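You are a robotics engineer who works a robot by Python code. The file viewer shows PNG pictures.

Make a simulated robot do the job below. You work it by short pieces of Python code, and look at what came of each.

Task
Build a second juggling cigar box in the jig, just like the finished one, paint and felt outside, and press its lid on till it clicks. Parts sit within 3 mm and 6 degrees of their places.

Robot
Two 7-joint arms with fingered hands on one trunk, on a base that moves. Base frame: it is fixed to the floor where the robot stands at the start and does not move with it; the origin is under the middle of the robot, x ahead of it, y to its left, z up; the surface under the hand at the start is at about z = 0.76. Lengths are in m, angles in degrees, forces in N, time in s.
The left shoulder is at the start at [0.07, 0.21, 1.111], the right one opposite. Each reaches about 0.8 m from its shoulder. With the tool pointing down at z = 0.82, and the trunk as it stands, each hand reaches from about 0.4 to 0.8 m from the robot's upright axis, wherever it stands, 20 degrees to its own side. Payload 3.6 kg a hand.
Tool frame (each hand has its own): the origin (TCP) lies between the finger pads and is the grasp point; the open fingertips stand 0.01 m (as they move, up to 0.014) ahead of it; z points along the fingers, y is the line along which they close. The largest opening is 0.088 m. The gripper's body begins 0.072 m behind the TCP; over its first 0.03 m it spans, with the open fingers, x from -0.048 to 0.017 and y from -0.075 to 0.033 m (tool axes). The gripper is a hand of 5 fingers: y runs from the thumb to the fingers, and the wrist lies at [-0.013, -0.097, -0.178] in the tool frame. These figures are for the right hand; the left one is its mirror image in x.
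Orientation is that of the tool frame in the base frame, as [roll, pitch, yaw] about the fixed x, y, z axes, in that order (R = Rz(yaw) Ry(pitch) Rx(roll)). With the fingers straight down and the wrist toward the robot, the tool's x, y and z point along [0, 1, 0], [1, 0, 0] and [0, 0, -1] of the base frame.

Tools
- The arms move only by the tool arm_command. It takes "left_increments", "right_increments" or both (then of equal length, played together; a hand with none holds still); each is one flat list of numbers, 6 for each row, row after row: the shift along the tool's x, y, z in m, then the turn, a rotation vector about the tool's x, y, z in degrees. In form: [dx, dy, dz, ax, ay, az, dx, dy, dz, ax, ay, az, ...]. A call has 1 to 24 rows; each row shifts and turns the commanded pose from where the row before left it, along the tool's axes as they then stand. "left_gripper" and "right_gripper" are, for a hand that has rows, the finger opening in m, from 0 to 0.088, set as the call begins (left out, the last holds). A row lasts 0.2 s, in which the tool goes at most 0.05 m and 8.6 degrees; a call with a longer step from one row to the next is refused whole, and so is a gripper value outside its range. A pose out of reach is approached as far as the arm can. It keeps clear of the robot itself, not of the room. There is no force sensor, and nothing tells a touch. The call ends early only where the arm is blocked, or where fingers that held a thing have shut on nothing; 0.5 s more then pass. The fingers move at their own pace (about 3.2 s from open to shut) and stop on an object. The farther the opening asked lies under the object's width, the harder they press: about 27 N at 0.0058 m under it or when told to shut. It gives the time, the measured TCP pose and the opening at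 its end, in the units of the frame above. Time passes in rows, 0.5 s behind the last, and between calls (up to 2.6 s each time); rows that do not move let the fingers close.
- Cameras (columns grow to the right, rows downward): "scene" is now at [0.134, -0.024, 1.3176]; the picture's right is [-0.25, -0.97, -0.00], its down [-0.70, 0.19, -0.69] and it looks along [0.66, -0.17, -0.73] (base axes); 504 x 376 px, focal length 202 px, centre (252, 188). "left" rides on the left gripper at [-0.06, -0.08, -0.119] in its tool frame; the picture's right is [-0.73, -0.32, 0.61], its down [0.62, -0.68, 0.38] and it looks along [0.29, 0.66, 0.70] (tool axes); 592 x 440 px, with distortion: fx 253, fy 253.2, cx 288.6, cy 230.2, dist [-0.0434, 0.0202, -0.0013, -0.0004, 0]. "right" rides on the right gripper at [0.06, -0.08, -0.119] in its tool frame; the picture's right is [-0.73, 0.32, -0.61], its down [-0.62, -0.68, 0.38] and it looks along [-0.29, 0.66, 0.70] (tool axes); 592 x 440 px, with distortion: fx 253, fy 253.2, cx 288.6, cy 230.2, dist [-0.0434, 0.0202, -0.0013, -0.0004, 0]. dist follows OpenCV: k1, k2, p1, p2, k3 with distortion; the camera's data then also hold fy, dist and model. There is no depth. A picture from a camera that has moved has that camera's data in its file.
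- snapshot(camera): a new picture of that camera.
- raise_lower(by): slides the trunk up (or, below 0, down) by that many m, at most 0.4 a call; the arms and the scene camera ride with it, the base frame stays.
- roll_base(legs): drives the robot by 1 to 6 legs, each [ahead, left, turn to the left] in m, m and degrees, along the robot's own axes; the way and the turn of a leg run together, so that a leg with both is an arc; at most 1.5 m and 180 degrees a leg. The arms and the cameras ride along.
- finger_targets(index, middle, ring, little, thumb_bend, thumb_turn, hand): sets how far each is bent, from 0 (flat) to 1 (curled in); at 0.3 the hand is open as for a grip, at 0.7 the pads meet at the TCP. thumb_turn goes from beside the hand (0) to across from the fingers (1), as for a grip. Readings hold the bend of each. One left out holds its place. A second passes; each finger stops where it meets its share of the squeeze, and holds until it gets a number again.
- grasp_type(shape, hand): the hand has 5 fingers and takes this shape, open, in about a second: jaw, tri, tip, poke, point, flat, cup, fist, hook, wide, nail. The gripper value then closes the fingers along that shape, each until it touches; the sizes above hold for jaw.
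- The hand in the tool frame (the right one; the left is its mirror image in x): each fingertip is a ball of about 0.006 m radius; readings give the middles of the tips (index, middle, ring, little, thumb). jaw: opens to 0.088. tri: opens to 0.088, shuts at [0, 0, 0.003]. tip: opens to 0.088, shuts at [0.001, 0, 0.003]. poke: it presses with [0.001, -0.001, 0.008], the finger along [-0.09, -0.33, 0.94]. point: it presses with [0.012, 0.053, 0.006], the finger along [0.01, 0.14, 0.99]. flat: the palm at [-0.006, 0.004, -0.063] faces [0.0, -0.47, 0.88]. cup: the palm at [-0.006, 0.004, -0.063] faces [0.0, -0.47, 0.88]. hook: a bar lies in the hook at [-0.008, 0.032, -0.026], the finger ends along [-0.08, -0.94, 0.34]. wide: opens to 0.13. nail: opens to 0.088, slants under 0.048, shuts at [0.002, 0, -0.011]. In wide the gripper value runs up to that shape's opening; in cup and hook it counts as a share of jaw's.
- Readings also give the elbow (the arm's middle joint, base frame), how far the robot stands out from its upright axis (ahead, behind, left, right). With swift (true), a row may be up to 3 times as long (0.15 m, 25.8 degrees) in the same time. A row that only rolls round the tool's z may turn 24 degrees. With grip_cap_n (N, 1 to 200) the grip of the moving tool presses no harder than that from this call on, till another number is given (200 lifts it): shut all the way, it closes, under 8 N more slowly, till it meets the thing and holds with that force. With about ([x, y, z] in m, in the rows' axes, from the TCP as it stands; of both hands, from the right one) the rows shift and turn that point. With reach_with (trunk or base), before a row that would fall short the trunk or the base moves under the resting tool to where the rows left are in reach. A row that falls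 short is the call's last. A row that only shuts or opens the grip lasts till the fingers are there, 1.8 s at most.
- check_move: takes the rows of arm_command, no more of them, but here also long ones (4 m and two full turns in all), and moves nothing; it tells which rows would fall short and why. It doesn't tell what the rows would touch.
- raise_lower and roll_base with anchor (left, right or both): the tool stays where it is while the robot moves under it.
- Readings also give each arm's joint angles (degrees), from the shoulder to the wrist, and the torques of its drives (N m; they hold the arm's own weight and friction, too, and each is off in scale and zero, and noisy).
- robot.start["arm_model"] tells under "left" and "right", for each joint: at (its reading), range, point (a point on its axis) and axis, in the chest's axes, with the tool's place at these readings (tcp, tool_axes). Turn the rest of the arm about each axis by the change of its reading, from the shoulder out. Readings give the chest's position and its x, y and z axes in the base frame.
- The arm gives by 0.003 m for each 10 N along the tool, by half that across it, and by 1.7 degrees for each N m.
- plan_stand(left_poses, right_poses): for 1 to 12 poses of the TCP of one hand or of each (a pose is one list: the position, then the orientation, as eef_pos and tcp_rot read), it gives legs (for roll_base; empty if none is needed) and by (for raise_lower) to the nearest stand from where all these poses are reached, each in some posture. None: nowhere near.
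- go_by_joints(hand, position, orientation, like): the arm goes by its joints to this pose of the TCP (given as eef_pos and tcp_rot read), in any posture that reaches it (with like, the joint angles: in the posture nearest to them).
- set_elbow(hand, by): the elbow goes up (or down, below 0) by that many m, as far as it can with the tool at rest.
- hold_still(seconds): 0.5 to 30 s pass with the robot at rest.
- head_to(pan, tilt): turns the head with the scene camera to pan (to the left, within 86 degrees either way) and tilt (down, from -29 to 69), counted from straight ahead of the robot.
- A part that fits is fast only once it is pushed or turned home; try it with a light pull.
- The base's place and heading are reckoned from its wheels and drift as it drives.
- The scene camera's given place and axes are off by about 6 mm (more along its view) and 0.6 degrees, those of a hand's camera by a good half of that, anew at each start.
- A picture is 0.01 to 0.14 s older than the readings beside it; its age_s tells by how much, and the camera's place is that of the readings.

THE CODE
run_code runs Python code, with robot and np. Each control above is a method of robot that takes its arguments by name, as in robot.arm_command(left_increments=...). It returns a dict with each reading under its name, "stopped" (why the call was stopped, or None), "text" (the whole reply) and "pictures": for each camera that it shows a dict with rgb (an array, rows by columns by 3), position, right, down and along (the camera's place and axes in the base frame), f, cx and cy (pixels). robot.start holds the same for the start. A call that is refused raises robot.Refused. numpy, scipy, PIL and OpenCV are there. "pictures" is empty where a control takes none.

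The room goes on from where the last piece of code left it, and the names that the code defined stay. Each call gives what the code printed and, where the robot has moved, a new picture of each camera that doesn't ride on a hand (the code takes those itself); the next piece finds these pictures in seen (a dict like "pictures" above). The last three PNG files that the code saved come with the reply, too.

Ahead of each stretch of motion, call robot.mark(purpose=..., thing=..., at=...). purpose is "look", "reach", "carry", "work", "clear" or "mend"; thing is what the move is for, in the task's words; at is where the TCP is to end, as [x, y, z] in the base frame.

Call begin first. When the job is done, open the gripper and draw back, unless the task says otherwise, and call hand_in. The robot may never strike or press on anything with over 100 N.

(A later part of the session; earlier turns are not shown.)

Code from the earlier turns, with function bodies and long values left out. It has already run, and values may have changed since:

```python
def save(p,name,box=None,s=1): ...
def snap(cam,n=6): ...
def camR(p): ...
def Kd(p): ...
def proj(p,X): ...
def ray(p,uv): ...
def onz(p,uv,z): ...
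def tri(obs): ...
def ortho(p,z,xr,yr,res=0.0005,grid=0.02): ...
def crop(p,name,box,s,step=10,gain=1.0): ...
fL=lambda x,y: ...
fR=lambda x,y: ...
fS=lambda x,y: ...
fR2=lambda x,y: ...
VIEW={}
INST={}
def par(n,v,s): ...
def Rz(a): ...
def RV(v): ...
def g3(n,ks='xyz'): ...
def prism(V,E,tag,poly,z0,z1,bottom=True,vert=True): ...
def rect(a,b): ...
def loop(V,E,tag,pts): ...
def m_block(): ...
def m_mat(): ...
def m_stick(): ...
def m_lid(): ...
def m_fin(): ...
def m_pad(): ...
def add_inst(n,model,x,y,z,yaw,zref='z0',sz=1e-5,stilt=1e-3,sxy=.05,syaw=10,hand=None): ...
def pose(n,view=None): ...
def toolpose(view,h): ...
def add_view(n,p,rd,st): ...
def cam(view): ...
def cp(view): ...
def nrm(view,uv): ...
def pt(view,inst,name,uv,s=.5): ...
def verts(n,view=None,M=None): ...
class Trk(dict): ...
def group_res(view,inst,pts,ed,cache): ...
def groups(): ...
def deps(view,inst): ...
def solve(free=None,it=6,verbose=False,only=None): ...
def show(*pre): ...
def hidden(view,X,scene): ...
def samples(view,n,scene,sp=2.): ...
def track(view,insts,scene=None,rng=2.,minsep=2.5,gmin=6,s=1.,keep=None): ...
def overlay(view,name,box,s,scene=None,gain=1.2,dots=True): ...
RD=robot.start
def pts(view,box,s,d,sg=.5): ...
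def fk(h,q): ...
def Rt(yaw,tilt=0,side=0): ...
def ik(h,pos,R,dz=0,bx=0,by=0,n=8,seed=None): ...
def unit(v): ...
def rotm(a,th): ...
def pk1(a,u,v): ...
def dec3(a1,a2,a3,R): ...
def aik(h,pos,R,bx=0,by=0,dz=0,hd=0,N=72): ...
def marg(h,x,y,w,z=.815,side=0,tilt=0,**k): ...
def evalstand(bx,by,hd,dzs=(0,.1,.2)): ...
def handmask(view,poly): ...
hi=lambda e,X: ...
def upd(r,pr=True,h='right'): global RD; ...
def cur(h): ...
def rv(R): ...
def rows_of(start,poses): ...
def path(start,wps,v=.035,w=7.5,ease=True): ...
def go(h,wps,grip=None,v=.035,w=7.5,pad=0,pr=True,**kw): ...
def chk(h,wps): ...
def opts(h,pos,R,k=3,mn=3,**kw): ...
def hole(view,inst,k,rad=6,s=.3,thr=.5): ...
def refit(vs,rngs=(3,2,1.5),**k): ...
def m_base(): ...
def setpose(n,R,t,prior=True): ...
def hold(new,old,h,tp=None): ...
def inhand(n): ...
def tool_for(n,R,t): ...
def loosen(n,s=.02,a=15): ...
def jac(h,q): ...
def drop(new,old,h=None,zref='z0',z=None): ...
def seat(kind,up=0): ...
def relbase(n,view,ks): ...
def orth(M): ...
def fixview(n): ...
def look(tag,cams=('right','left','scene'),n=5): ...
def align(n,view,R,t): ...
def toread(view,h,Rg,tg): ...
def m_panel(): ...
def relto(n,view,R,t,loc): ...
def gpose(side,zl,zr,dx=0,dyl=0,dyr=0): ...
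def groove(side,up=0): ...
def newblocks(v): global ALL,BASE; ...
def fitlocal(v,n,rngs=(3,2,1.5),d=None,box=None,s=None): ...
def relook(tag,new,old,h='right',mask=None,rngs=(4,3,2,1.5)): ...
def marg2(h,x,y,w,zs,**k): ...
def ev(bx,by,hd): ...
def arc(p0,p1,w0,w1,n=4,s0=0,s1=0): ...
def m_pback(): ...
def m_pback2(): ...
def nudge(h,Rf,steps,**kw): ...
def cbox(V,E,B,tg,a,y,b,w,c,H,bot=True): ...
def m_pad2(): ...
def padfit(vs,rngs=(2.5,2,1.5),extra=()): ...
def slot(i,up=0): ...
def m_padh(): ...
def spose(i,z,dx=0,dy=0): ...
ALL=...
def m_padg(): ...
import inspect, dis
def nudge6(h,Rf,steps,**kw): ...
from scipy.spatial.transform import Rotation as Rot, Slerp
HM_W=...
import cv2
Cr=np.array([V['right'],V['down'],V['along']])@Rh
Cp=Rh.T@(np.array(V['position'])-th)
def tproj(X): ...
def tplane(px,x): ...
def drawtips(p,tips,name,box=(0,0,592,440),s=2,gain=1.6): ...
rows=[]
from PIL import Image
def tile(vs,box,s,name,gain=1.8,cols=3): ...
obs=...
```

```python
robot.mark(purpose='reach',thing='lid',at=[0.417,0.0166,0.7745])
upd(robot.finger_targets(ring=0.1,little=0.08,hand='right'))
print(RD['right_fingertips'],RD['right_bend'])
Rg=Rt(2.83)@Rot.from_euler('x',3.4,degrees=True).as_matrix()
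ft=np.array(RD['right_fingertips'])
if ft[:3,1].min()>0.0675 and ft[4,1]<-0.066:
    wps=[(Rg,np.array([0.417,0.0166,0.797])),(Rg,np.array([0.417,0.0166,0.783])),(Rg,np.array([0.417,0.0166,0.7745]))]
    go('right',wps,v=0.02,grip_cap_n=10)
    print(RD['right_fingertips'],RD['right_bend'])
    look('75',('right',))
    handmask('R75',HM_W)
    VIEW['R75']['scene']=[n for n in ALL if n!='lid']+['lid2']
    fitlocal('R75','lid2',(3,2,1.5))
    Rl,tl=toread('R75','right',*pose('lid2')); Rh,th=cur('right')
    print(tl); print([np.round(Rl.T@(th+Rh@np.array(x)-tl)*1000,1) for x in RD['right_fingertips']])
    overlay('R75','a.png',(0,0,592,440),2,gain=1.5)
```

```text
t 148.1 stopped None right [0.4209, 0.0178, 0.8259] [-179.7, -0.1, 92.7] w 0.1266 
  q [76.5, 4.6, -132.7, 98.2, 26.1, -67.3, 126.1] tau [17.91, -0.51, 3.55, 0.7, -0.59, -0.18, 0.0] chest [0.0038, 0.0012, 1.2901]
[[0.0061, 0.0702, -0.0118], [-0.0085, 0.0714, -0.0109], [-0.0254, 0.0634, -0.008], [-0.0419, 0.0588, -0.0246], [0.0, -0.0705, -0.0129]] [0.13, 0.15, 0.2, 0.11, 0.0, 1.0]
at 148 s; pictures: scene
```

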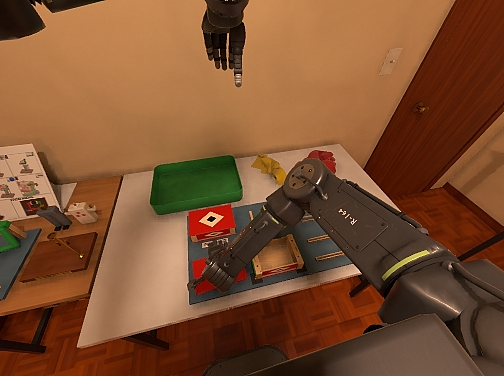

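```python
import re
def tips_now():
    c=robot.check_move(right_increments=[0,0,0,0,0,0])
    a=np.array(eval(re.search(r'\[\[.*\]\]',c['text']).group(0)))
    Rh,th=cur('right'); return (a-th)@Rh
print(RD['text'][:1500])
ft=tips_now(); print(np.round(ft*1000,1))
r=robot.snapshot(camera='right')
drawtips(r['pictures']['right'],ft,'a.png',(280,150,400,270),8,gain=2)
r=robot.snapshot(camera='left')
crop(r['pictures']['left'],'b.png',(380,370,480,440),10,gain=2)
```

```text
t: 148.1
left_eef_pos: [0.5624, -0.0955, 1.3599]
left_tcp_rot: [-179.9, -0.1, 90.0]
left_width: 0.0877
left_shape: jaw
left_bend: [0.3, 0.3, 0.3, 0.3, 0.3, 0.97]
left_fingertips: [[-0.0052, 0.0487, 0.0017], [0.0085, 0.0502, 0.0035], [0.0236, 0.0494, 0.0], [0.0354, 0.0479, -0.016], [0.0, -0.0501, 0.001]]
left_joint angles: [129.4, -3.9, -102.0, 59.9, 98.2, -80.8, 63.0]
left_joint torques: [12.9, 3.83, 3.81, -2.73, -0.27, 0.26, 0.11]
left_elbow: [0.3101, 0.1563, 1.4775]
right_eef_pos: [0.4209, 0.0178, 0.8259]
right_tcp_rot: [-179.7, -0.1, 92.7]
right_width: 0.1266
right_shape: fingers
right_bend: [0.13, 0.15, 0.2, 0.11, 0.0, 1.0]
right_fingertips: [[0.0061, 0.0702, -0.0118], [-0.0085, 0.0714, -0.0109], [-0.0254, 0.0634, -0.008], [-0.0419, 0.0588, -0.0246], [0.0, -0.0705, -0.0129]]
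right_joint angles: [76.5, 4.6, -132.7, 98.2, 26.1, -67.3, 126.1]
right_joint torques: [17.91, -0.51, 3.55, 0.7, -0.59, -0.18, 0.0]
right_elbow: [0.364, -0.2124, 1.1984]
trunk travel left (down, up): [-0.826, 0.114]
robot x, y, heading: [-0.0008, -0.0031, 0.2]
stands out: [0.625, 0.267, 0.267, 0.281]
chest position: [0.0038, 0.0012, 1.2901]
chest axes: [[1.0, 0.0, -0.0031], [0.0, 1.0, 0.0003], [0.0031, -0.0003, 1.0]]
head pan, tilt: [-14.7, 46.5]
[[  4.8  72.3 -12.5]
 [-10.2  72.6 -11.5]
 [-25.8  63.9  -8.5]
 [-42.6  60.  -25.5]
 [ -0.5 -70.1 -13.7]]
at 148 s; pictures: scene, a.png, b.png
```

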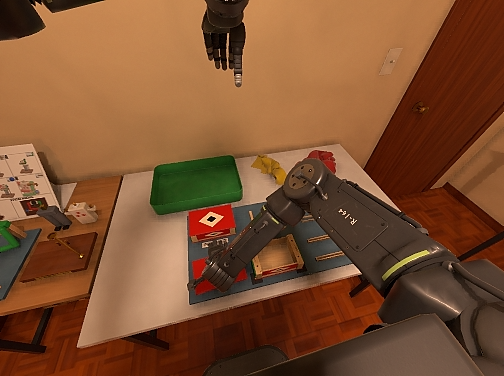

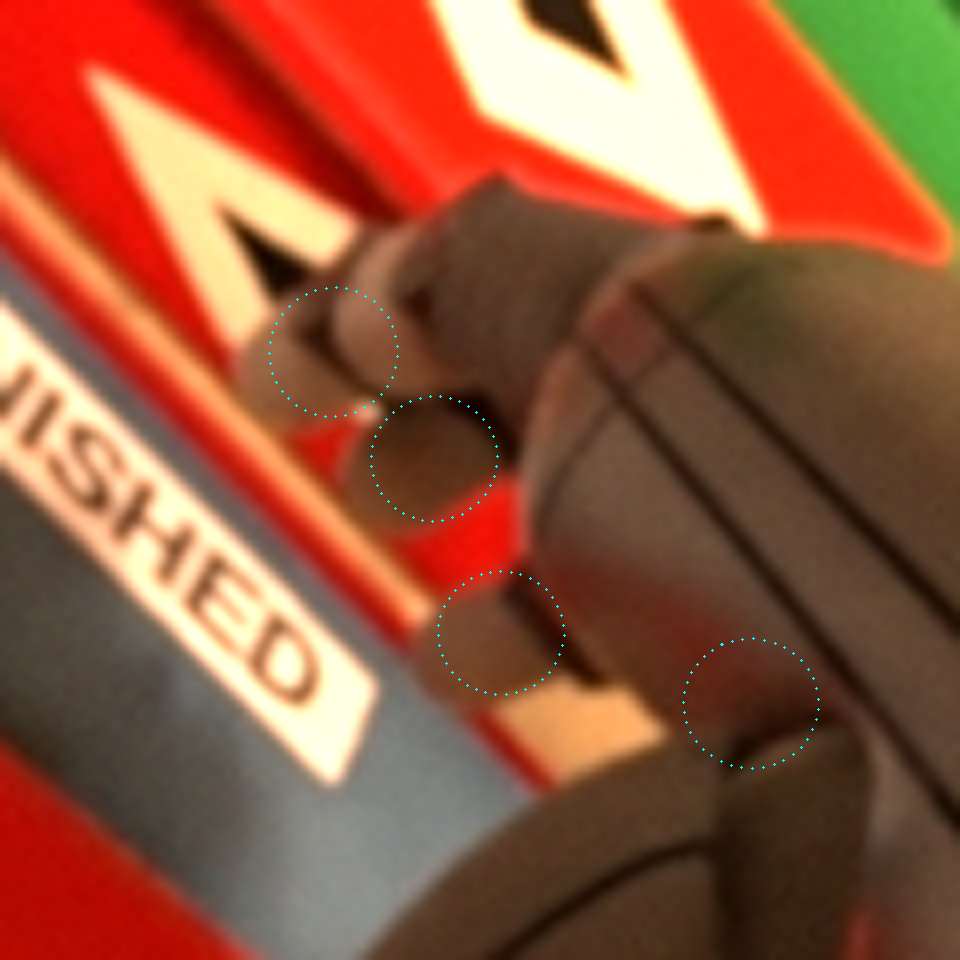

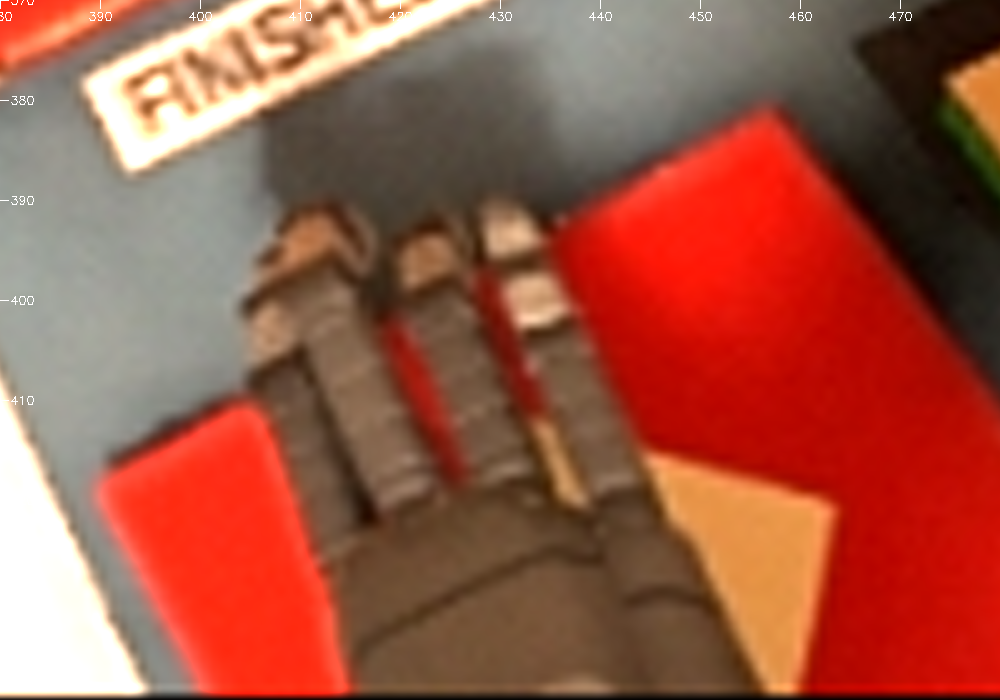

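```python
upd(robot.finger_targets(ring=0.0,little=0.0,hand='right'))
print(RD['right_fingertips'],RD['right_bend'])
```

```text
t 149.5 stopped None right [0.4209, 0.0178, 0.8259] [-179.7, -0.1, 92.7] w 0.1266 
  q [76.5, 4.6, -132.7, 98.2, 26.1, -67.3, 126.1] tau [18.11, -0.69, 3.55, 0.68, -0.63, -0.18, 0.01] chest [0.0038, 0.0012, 1.2901]
[[0.0061, 0.0702, -0.0118], [-0.0085, 0.0714, -0.0109], [-0.0269, 0.0755, -0.0146], [-0.0442, 0.063, -0.03], [0.0, -0.0705, -0.0129]] [0.13, 0.15, 0.08, 0.0, 0.0, 1.0]
at 150 s; pictures: scene
```

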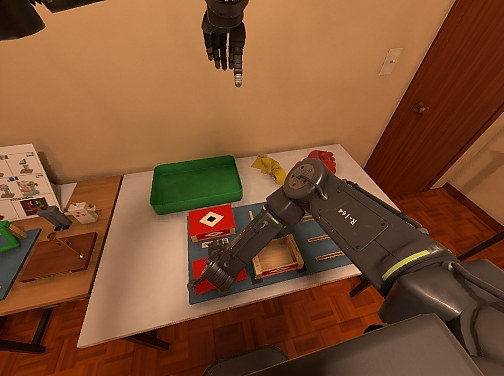

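```python
wps=[(Rg,np.array([0.4165,0.0166,0.797])),(Rg,np.array([0.4165,0.0166,0.783])),(Rg,np.array([0.4165,0.0166,0.7745]))]
go('right',wps,v=0.02,grip_cap_n=10)
print(RD['right_fingertips'],RD['right_bend'])
look('75',('right',))
handmask('R75',HM_W)
VIEW['R75']['scene']=[n for n in ALL if n!='lid']+['lid2']
fitlocal('R75','lid2',(3,2,1.5))
def tipsrel(v,n):
    Rl,tl=toread(v,'right',*(pose(n,v) if INST[n].get('hand') else pose(n))); Rh,th=cur('right')
    print('lid',np.round(tl,4),np.round(Rot.from_matrix(Rl).as_euler('xyz',degrees=True),2)); print([list(np.round(Rl.T@(th+Rh@np.array(x)-tl)*1000,1)) for x in RD['right_fingertips']].__repr__().replace('np.float64',''))
tipsrel('R75','lid2')
overlay('R75','a.png',(0,0,592,440),2,gain=1.5)
```

```text
t 151.0 stopped None right [0.4156, 0.0163, 0.7759] [-176.7, 0.0, 92.6] w 0.1267 
  q [64.1, 8.2, -125.1, 88.7, 21.3, -64.6, 115.9] tau [16.56, -0.63, 3.55, 1.24, -0.75, -0.15, 0.02] chest [0.003, -0.0005, 1.2902]
[[0.0061, 0.0702, -0.0118], [-0.0085, 0.0714, -0.0109], [-0.0284, 0.0817, -0.0198], [-0.0449, 0.063, -0.0289], [0.0, -0.0705, -0.0129]] [0.13, 0.15, 0.0, 0.0, 0.0, 1.0]
lid [0.4209 0.0173 0.7838] [ 0.04 -0.08  2.73]
[[(65.4), (5.2), (-0.2)], [(66.5), (-9.4), (-1.2)], [(77.3), (-29.3), (7.1)], [(59.1), (-45.8), (17.3)], [(-75.0), (-0.6), (9.2)]]
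at 151 s; pictures: scene, a.png
```

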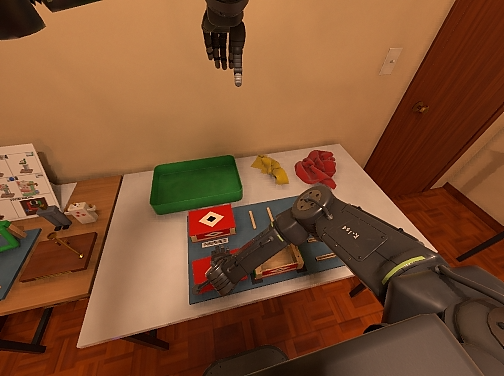

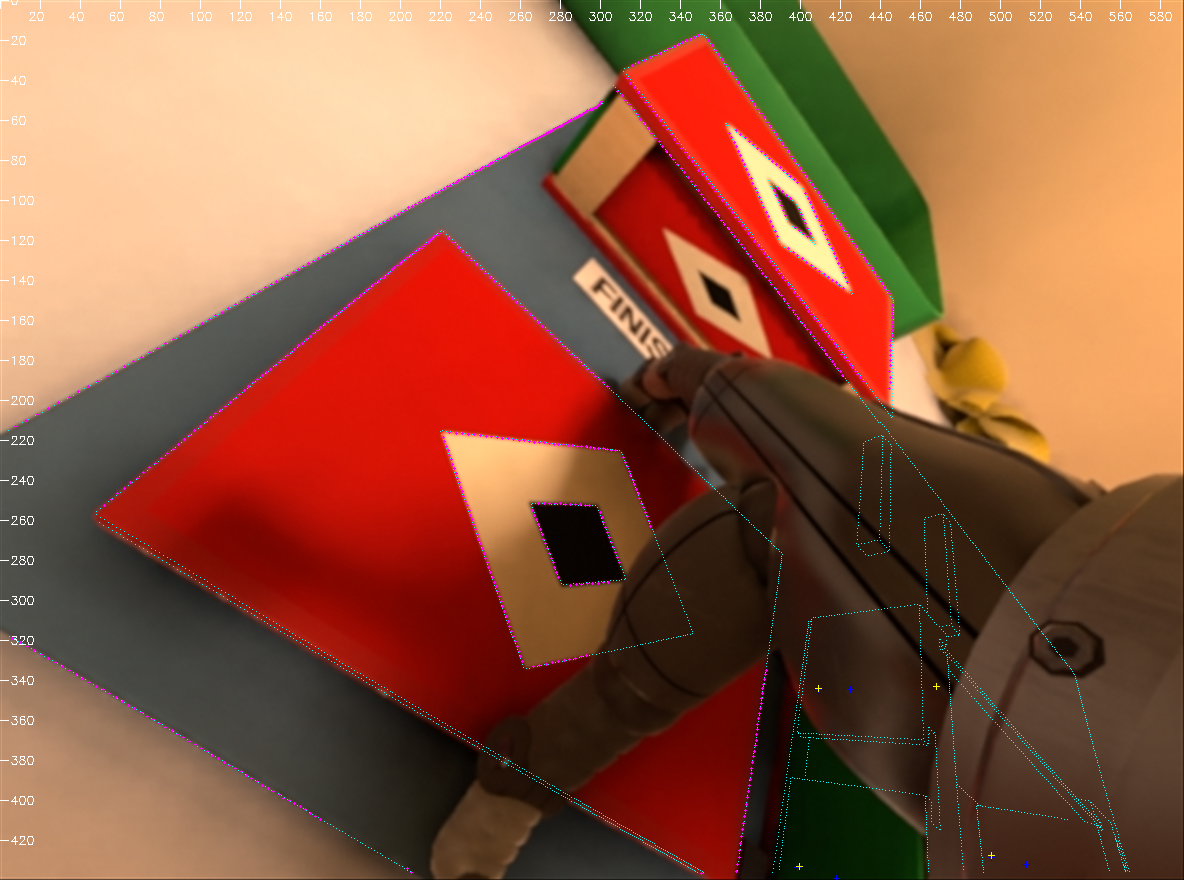

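```python
nudge6('right',np.eye(3),[(0,0.5,-2,0,0,0)])
upd(robot.finger_targets(index=0.3,middle=0.3,thumb_bend=0.4,hand='right'))
print(RD['right_fingertips'],RD['right_bend'])
upd(robot.hold_still(seconds=1.5))
print(RD['right_fingertips'],RD['right_bend'])
look('76',('right',))
handmask('R76',HM_W)
VIEW['R76']['scene']=[n for n in ALL if n!='lid']+['lid2']
fitlocal('R76','lid2',(5,3,2,1.5))
tipsrel('R76','lid2')
overlay('R76','a.png',(0,0,592,440),2,gain=1.5)
crop(VIEW['R76'],'b.png',(190,320,330,440),6,gain=2.2)
crop(VIEW['R76'],'c.png',(280,160,380,250),8,gain=2.5)
```

```text
t 151.8 stopped None right [0.4174, 0.0158, 0.7745] [-176.7, 0.0, 92.6] w 0.1267 
  q [62.7, 8.9, -123.5, 88.3, 20.3, -64.9, 114.4] tau [16.3, -0.63, 3.65, 0.98, -0.73, -0.06, -0.01] chest [0.0029, -0.0006, 1.2906]
t 153.2 stopped None right [0.4165, 0.0164, 0.7761] [-177.0, 0.1, 92.7] w 0.1139 
  q [62.7, 8.9, -123.4, 88.5, 20.1, -65.2, 114.6] tau [15.87, -0.2, 2.57, 0.6, -0.29, -0.17, -0.01] chest [0.0033, -0.0014, 1.291]
[[0.0063, 0.0691, -0.009], [-0.0103, 0.0699, -0.005], [-0.0284, 0.0817, -0.0198], [-0.045, 0.0639, -0.0303], [-0.0088, -0.0582, -0.0027]] [0.13, 0.17, 0.0, 0.0, 0.19, 1.0]
t 154.7 stopped None right [0.4167, 0.0163, 0.7761] [-177.3, 0.2, 92.6] w 0.1139 
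  q [62.7, 8.9, -123.5, 88.5, 19.9, -65.3, 114.7] tau [15.6, -0.07, 2.77, 0.48, -0.22, -0.11, -0.03] chest [0.0035, -0.0015, 1.291]
[[0.0063, 0.0691, -0.009], [-0.0104, 0.0682, -0.0056], [-0.0284, 0.0817, -0.0198], [-0.0445, 0.0647, -0.0307], [-0.009, -0.0588, -0.0039]] [0.13, 0.17, 0.0, 0.0, 0.19, 1.0]
lid [0.4231 0.0161 0.784 ] [-0.11 -0.23  4.12]
[[(63.2), (5.2), (-2.4)], [(61.7), (-11.5), (-5.7)], [(75.4), (-29.9), (7.8)], [(58.5), (-45.5), (19.6)], [(-65.2), (-6.7), (-0.9)]]
at 155 s; pictures: scene, a.png, b.png, c.png
```

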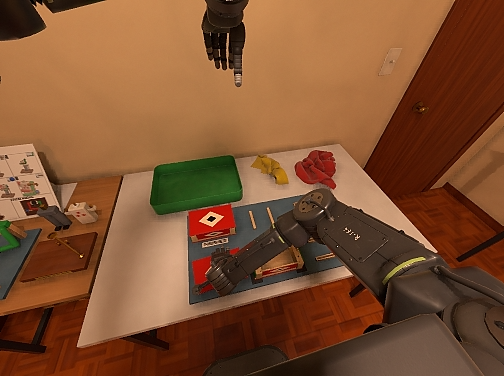

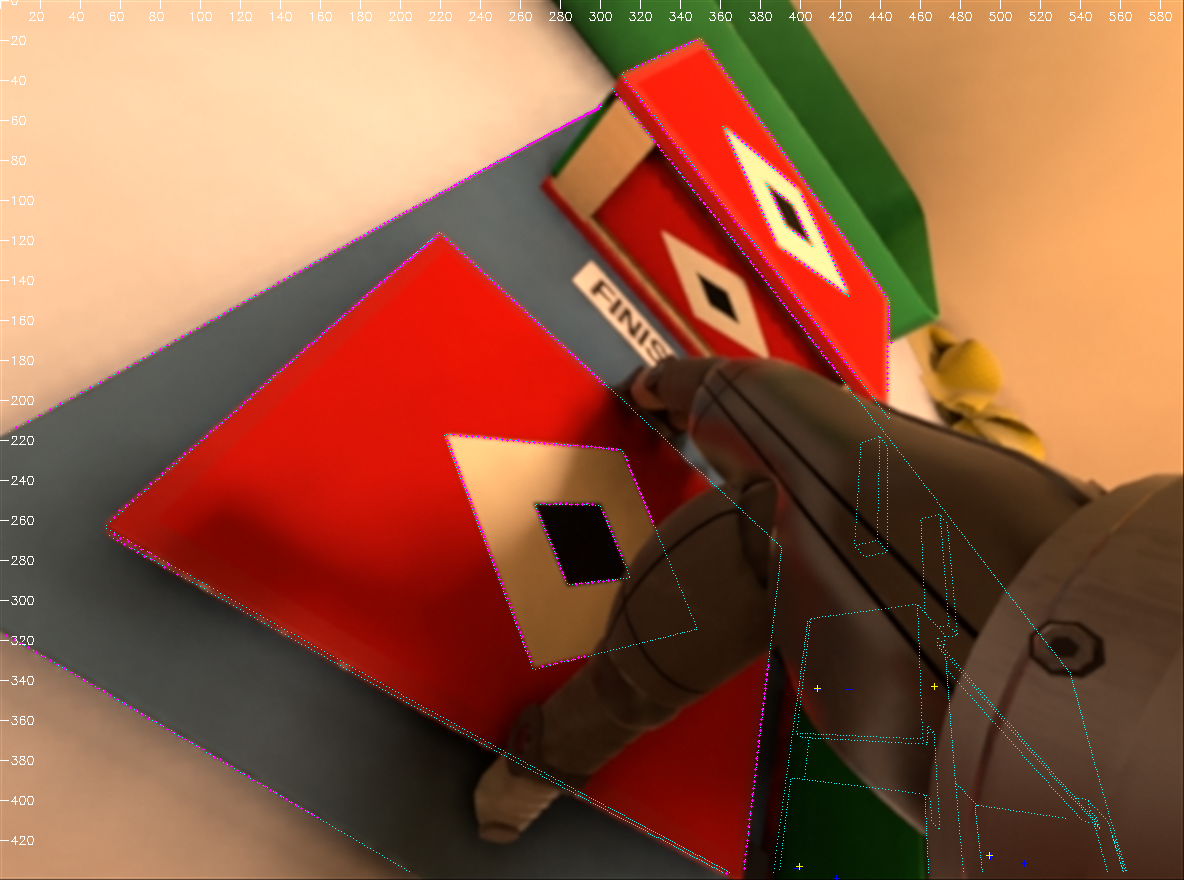

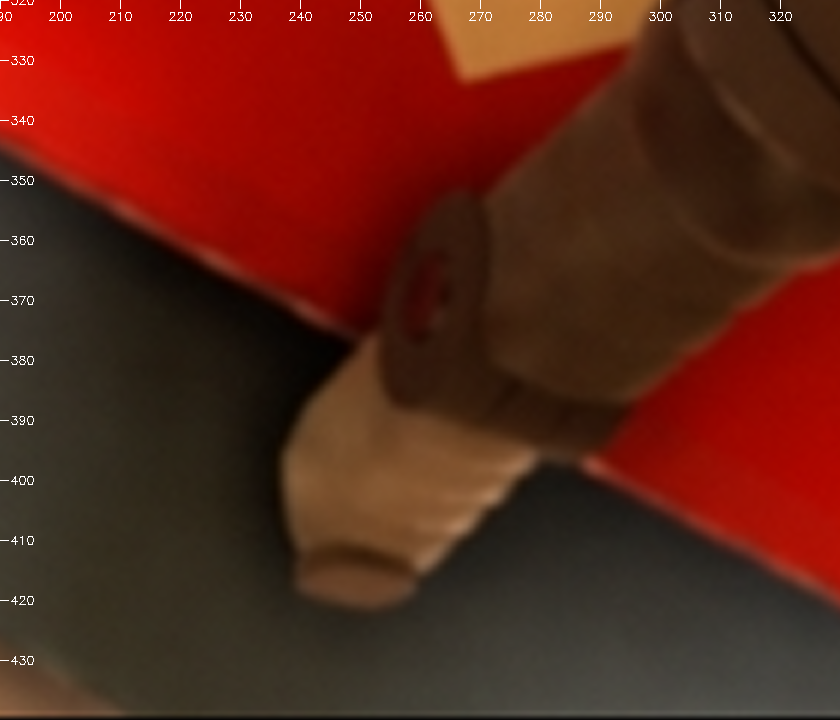

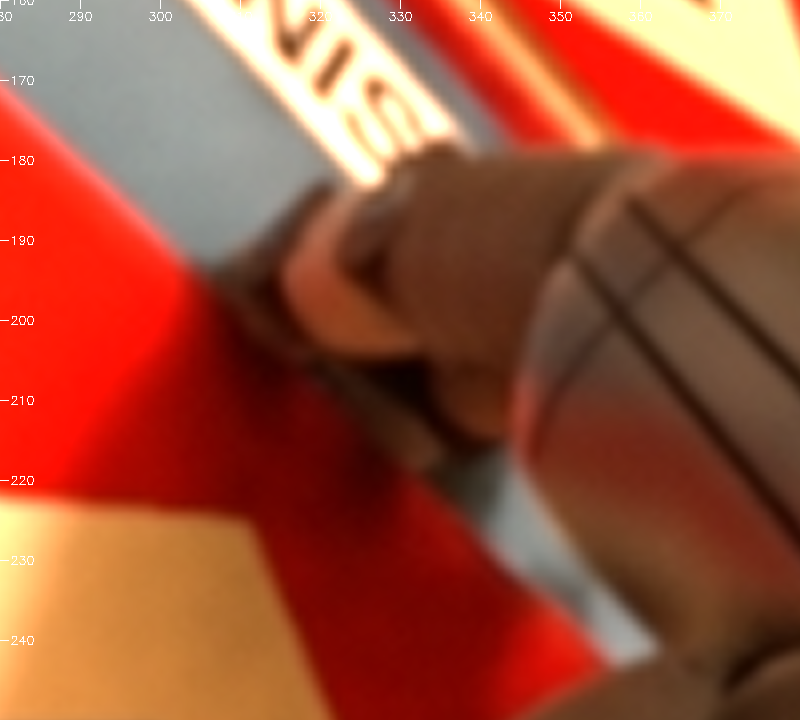

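```python
robot.mark(purpose='carry',thing='lid',at=[0.411,-0.185,0.83])
hold('Lh0','lid2','right')
nudge6('right',np.eye(3),[(0,0,3,0,0,0),(0,0,4,0,0,0),(0,0,5,0,0,0)])
print(RD['right_fingertips'],RD['right_bend'])
HM_L=[(592,230),(540,236),(440,195),(380,172),(330,172),(300,192),(310,208),(334,230),(352,240),(312,275),(292,332),(252,356),(232,395),(236,425),(265,425),(300,400),(350,352),(392,326),(460,440),(592,440)]
def lidlook(tag,new,old,rngs=(6,4,3,2,1.5),extra=[]):
    look(tag,('right','left','scene')); v='R'+tag
    handmask(v,HM_L)
    hold(new,old,'right'); loosen(new,0.004,5)
    VIEW[v]['scene']=[n for n in ALL if n!='lid']+extra+[new]
    fitlocal(v,new,rngs)
    tipsrel(v,new)
lidlook('77','Lh1','Lh0')
overlay('R77','a.png',(0,0,592,440),2,gain=1.5)
```

```text
t 155.8 stopped None right [0.4182, 0.0159, 0.7859] [-176.6, 0.2, 92.8] w 0.1042 
  q [61.5, 11.1, -119.4, 90.4, 19.7, -67.0, 110.7] tau [16.27, -1.28, 3.38, 1.58, -0.37, -0.14, -0.03] chest [0.003, -0.0003, 1.2904]
[[0.0069, 0.066, -0.0062], [-0.01, 0.0664, -0.0018], [-0.0284, 0.0817, -0.0198], [-0.0446, 0.0639, -0.0309], [-0.0111, -0.0521, -0.0009]] [0.16, 0.19, 0.0, 0.0, 0.21, 1.0]
lid [0.4247 0.0142 0.7947] [-0.11  0.73  4.76]
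[[(60.2), (6.9), (-5.8)], [(59.8), (-10.0), (-10.2)], [(75.3), (-28.9), (7.1)], [(57.5), (-44.5), (19.0)], [(-58.5), (-7.0), (-5.6)]]
at 156 s; pictures: scene, a.png
```

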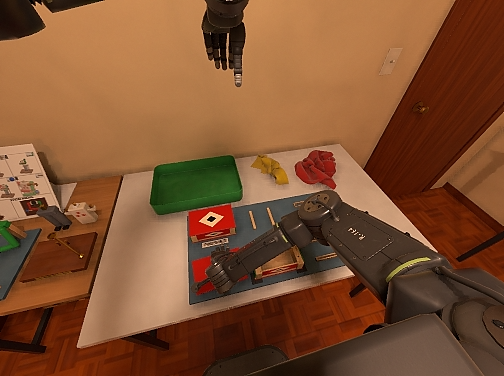

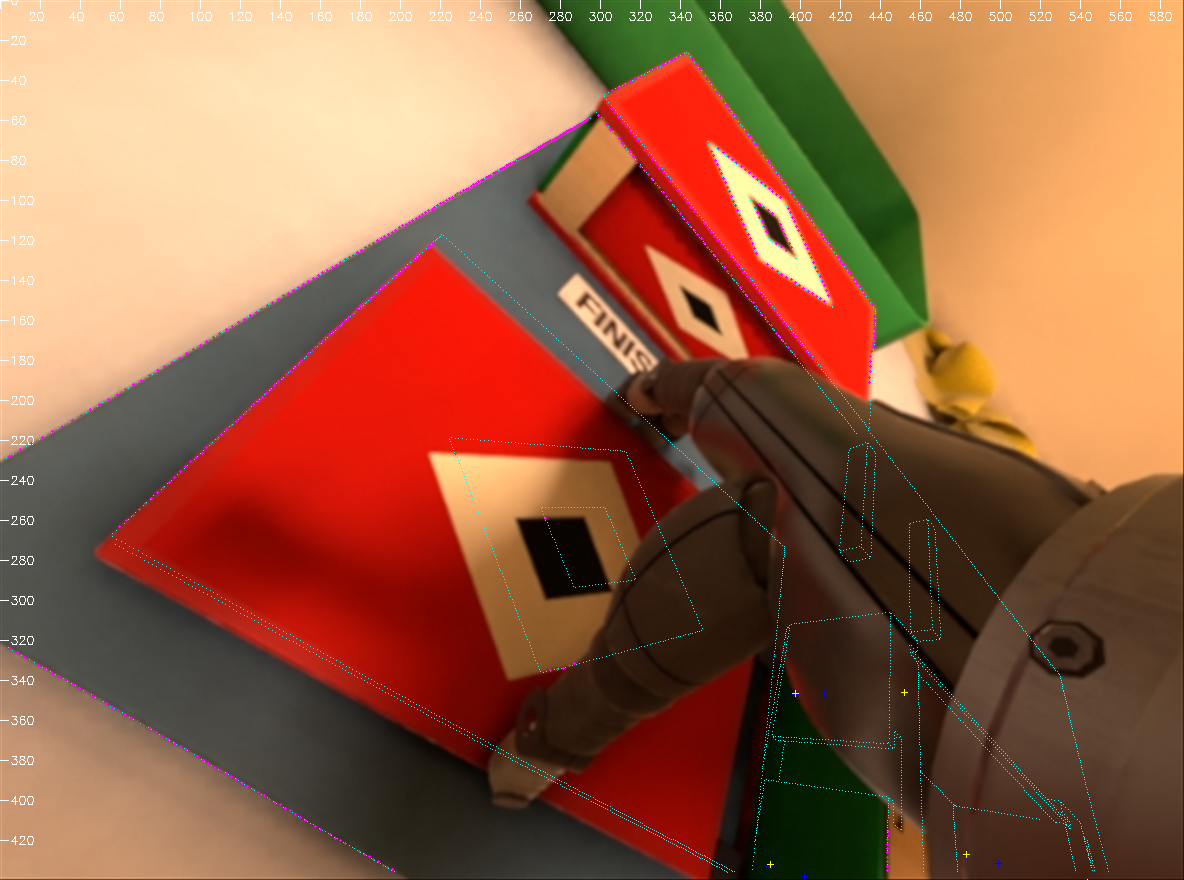

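```python
Rl,tl=pose('lid2')
add_inst('lid3',INST['lid']['model'],tl[0],tl[1],0.0131,4.5,sz=0.003,stilt=3)
VIEW['R77']['scene']=[n for n in ALL if n!='lid']+['lid3']
fitlocal('R77','lid3',(8,6,4,3,2,1.5))
show('lid3'); tipsrel('R77','lid3')
print(np.round(tips_now()*1000,1))
overlay('R77','a.png',(0,0,592,440),2,gain=1.5)
drawtips(VIEW['R77'],tips_now(),'b.png',(200,160,380,420),4,gain=2)
```

```text
lid3 x=422.25(0.11) y=15.36(0.10) z=15.86(0.14) w=3.92(0.09) a=0.15(0.12) b=-2.66(0.13)
lid [0.4215 0.0156 0.7865] [ 0.04 -2.72  4.04]
[[(63.1), (6.0), (-1.3)], [(62.7), (-10.9), (-5.6)], [(79.4), (-29.6), (10.7)], [(62.6), (-45.4), (23.7)], [(-55.2), (-9.5), (6.1)]]
[[  5.9  65.9  -6. ]
 [-10.1  65.4  -0.9]
 [-28.   81.6 -18.9]
 [-44.3  64.1 -29.8]
 [-10.4 -51.9   0. ]]
at 156 s; pictures: scene, a.png, b.png
```

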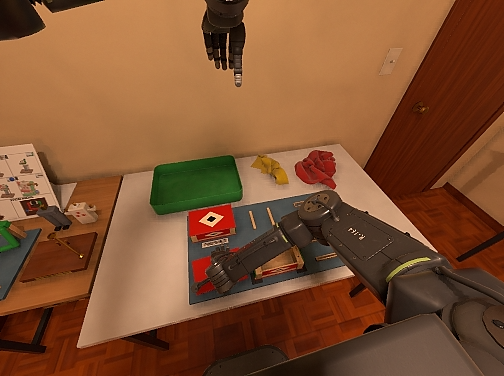

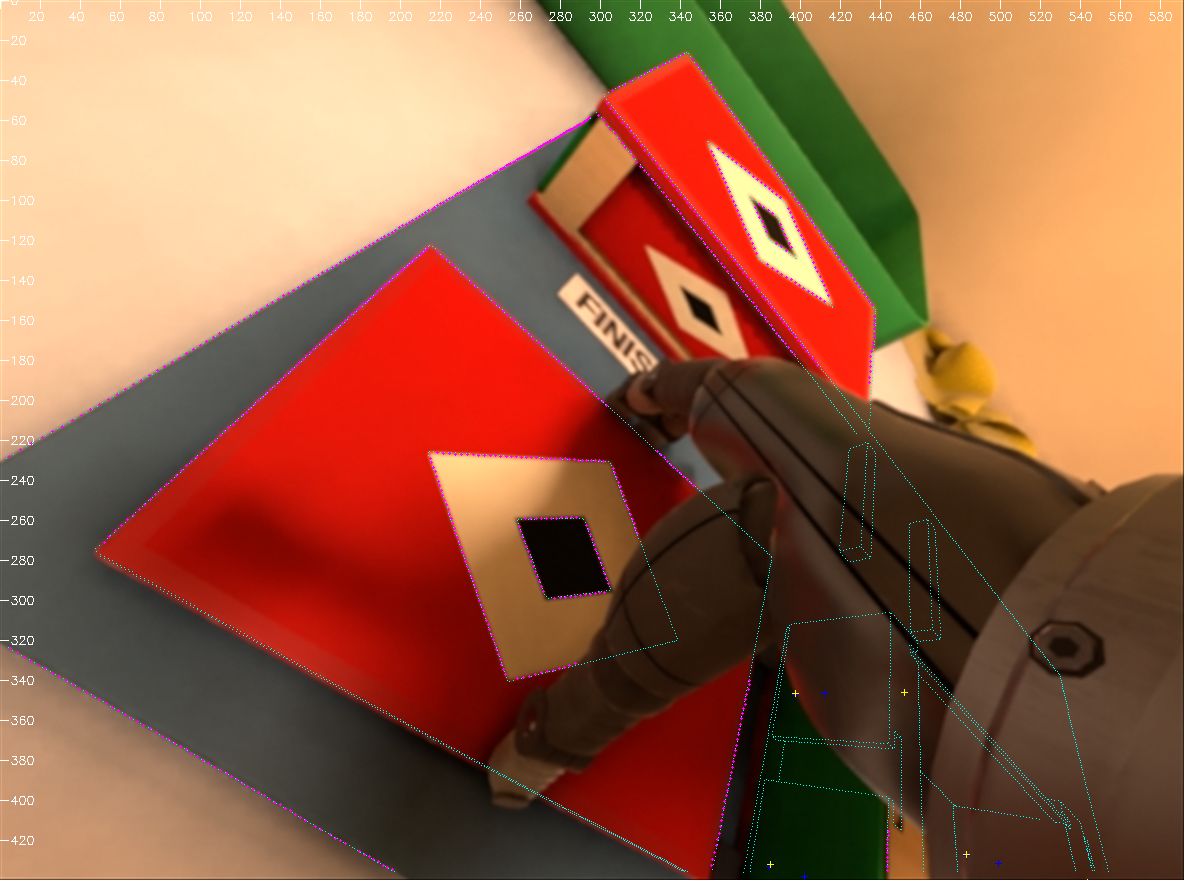

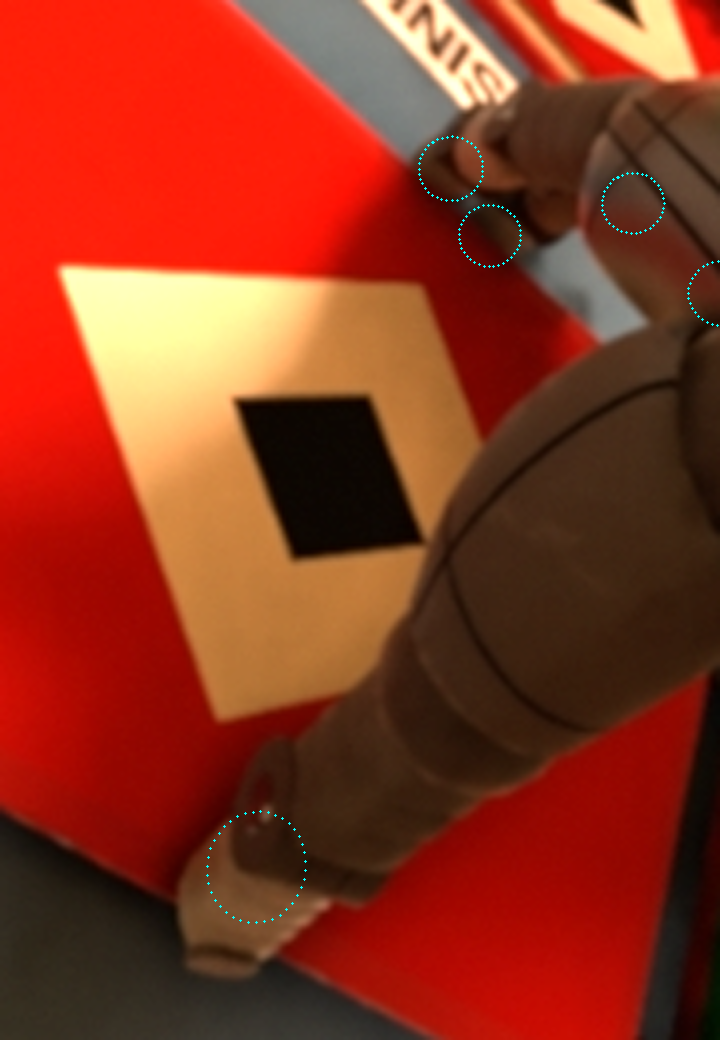

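```python
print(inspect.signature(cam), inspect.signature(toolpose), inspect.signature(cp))
print(cam('R77')); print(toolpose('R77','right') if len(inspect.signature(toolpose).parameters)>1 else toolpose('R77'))
```

```text
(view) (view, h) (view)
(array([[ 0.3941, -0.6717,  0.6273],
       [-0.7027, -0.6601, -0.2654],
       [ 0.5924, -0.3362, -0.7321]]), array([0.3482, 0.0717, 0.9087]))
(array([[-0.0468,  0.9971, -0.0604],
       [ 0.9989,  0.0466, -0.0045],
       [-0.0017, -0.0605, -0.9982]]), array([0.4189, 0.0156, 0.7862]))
at 156 s; pictures: none, as the robot has not moved
```

```python
Rc,tc=cam('R77'); Rh_,th_=toolpose('R77','right')
Cr_old,Cp_old=Cr.copy(),Cp.copy()
Cr=Rc.T@Rh_; Cp=Rh_.T@(tc-th_); print(Cp,Cp_old); print(np.round(Cr,3)); print(np.round(Cr_old,3))
drawtips(VIEW['R77'],RD['right_fingertips'],'t1.png',(200,320,320,440),5,gain=2)
drawtips(VIEW['R76'],[[-0.009, -0.0588, -0.0039]],'t2.png',(200,320,320,440),5,gain=2)
drawtips(VIEW['R75'],[[0.0, -0.0705, -0.0129]],'t3.png',(200,320,320,440),5,gain=2)
drawtips(VIEW['R0'],[[0.0, -0.05, 0.001]],'t4.png',(200,320,320,440),5,gain=1.2)
ims=[np.array(Image.open(f't{i}.png')) for i in (3,2,1,4)]
Image.fromarray(np.vstack([np.hstack(ims[:2]),np.hstack(ims[2:])])).save('a.png')
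drawtips(VIEW['R0'],[[0.005, 0.049, 0.002], [-0.009, 0.05, 0.003], [-0.023, 0.05, 0], [-0.036, 0.048, -0.016], [0, -0.05, 0.001]],'b.png',(270,180,380,270),6,gain=1.2)
drawtips(VIEW['R77'],RD['right_fingertips'],'c.png',(270,160,380,250),6,gain=2.5)
```

```text
[ 0.0591 -0.0754 -0.1183] [ 0.0605 -0.0795 -0.1196]
[[-0.721  0.324 -0.612]
 [-0.627 -0.68   0.379]
 [-0.293  0.657  0.694]]
[[-0.726  0.323 -0.606]
 [-0.624 -0.681  0.384]
 [-0.289  0.657  0.696]]
at 156 s; pictures: a.png, b.png, c.png
```

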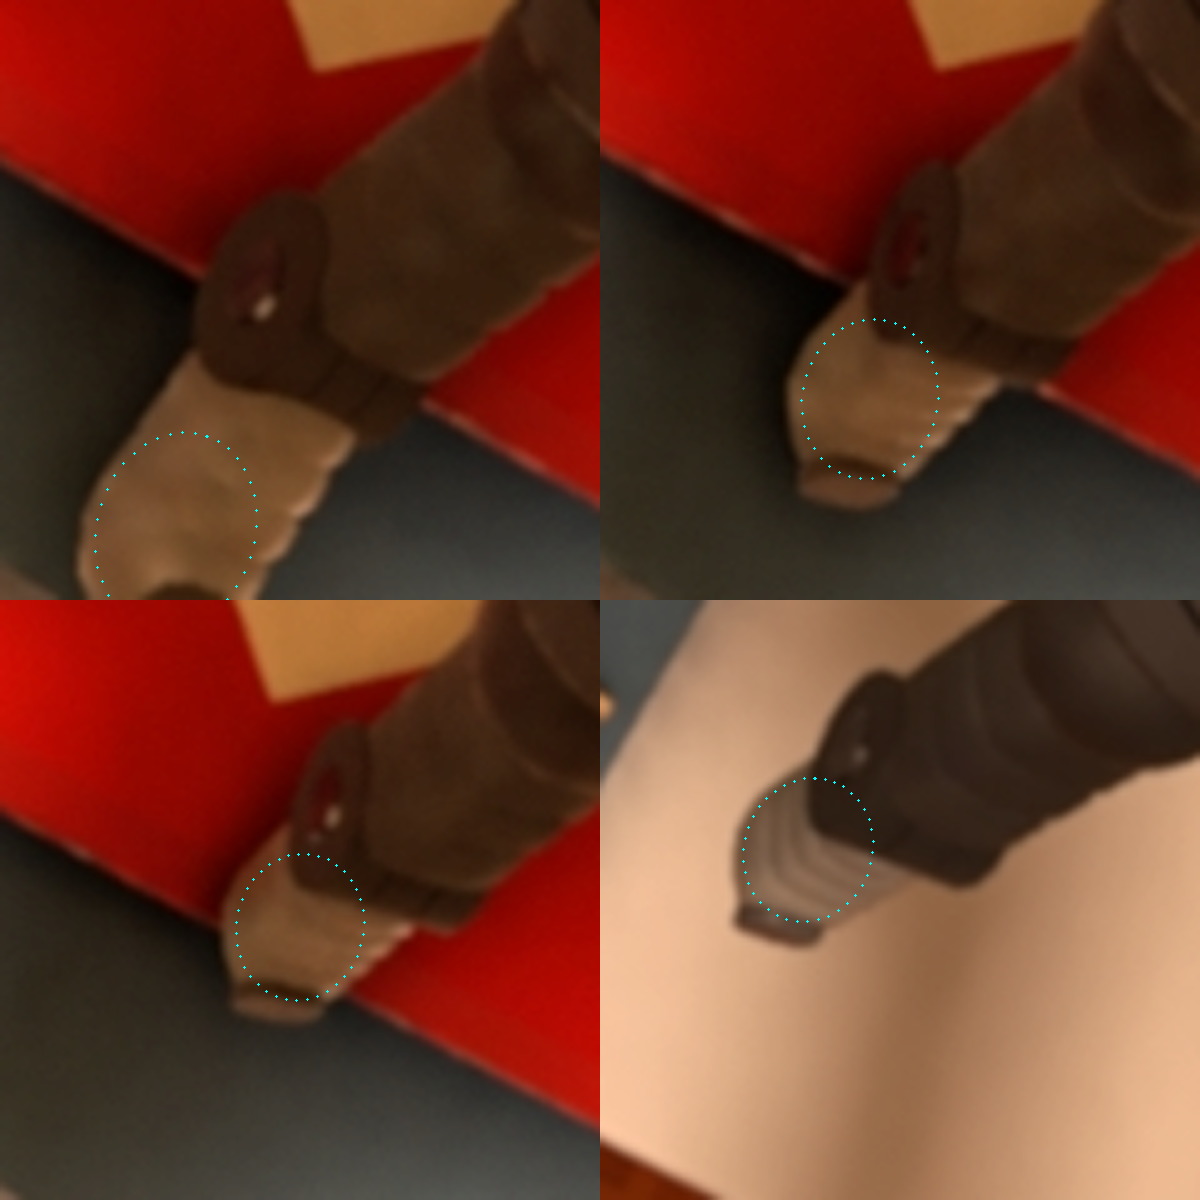

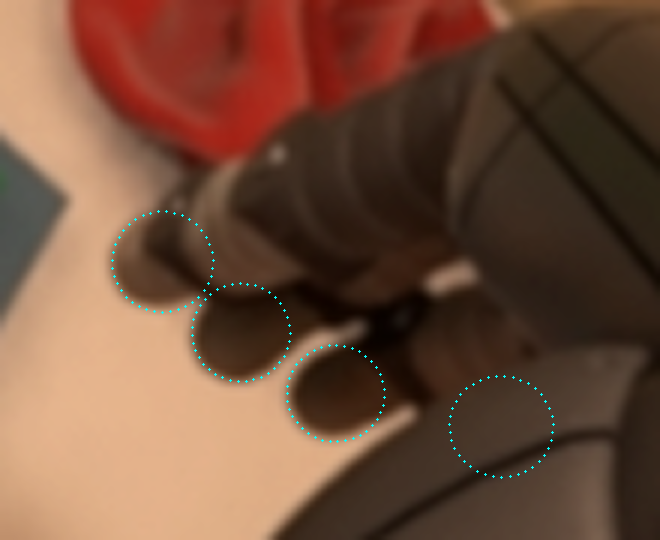

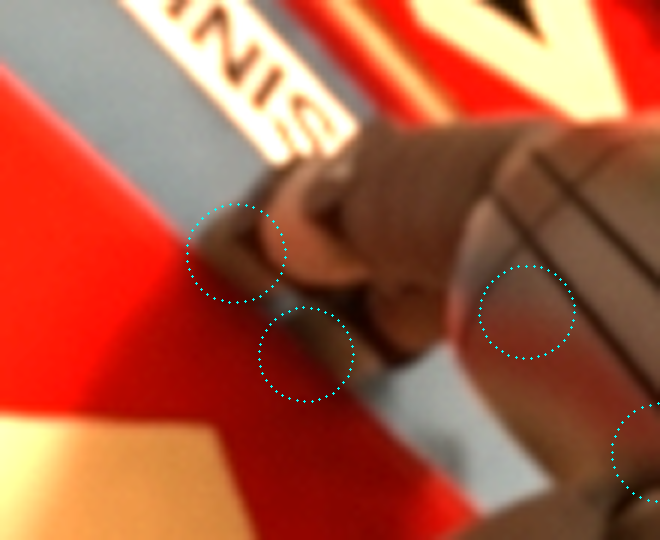

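```python
obs={'wide':((262,382),(0,-0.0705,-0.0129)),'R76':((274,374),(-0.009,-0.0588,-0.0039)),'R77':((275,365),(-0.0111,-0.0521,-0.0009)),'open':((260,355),(0,-0.05,0.001)),'30':((268,326),(0,-0.022,0.002))}
for L in (0.018,0.021,0.024):
    print('L',L)
    for k,(px,T) in obs.items():
        T=np.array(T); xs=np.linspace(0.02,-0.02,801); Js=np.array([tplane(px,x) for x in xs]); d=np.linalg.norm(Js-T,axis=1)
        i=np.argmax(d<L) if (d<L).any() else np.argmin(d); J=Js[i]; dd=T-J
        print('  ',k,np.round(J*1000,1),round(d[i]*1000,1),'splay',round(np.degrees(np.arctan2(-dd[1],dd[2])),1),'dx',round(dd[0]*1000,1))
for px in [(306,345),(345,285)]:
    print([np.round(tplane(px,x)*1000,1) for x in (0,0.003,0.006)])
```

```text
L 0.018
   wide [  1.  -55.1 -22.2] 18.0 splay 58.9 dx -1.0
   R76 [ -5.2 -49.5 -18.8] 18.0 splay 32.1 dx -3.8
   R77 [ -5.5 -45.6 -16.7] 18.0 splay 22.4 dx -5.6
   open [  2.9 -45.2 -16. ] 17.9 splay 15.8 dx -2.9
   30 [  3.1 -31.3 -13. ] 18.0 splay -31.9 dx -3.1
L 0.021
   wide [  4.4 -56.3 -27.7] 21.0 splay 43.8 dx -4.4
   R76 [ -3.  -50.3 -22.1] 20.9 splay 24.9 dx -6.0
   R77 [ -3.6 -46.5 -19.7] 21.0 splay 16.7 dx -7.5
   open [  4.5 -46.1 -19. ] 20.9 splay 11.1 dx -4.5
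   30 [  4.4 -32.4 -15.6] 20.9 splay -30.6 dx -4.4
L 0.024
   wide [  6.7 -57.1 -31.6] 24.0 splay 35.6 dx -6.7
   R76 [ -1.1 -51.1 -25.2] 24.0 splay 19.8 dx -7.9
   R77 [ -1.9 -47.3 -22.4] 23.9 splay 12.6 dx -9.2
   open [  6.1 -46.9 -21.9] 24.0 splay 7.6 dx -6.1
   30 [  5.8 -33.5 -18.2] 24.0 splay -29.7 dx -5.8
[array([  0. , -40.8, -41. ]), array([  3. , -42.6, -44.9]), array([  6. , -44.3, -48.8])]
[array([  0. , -17.2, -54.4]), array([  3. , -20.1, -57.6]), array([  6. , -23.1, -60.9])]
at 156 s; pictures: none, as the robot has not moved
```

```python
tile(['R0','R59','R75','R77'],(265,165,365,265),6,'a.png',gain=2.0,cols=2)
```

```text
at 156 s; pictures: t.png, a.png
```

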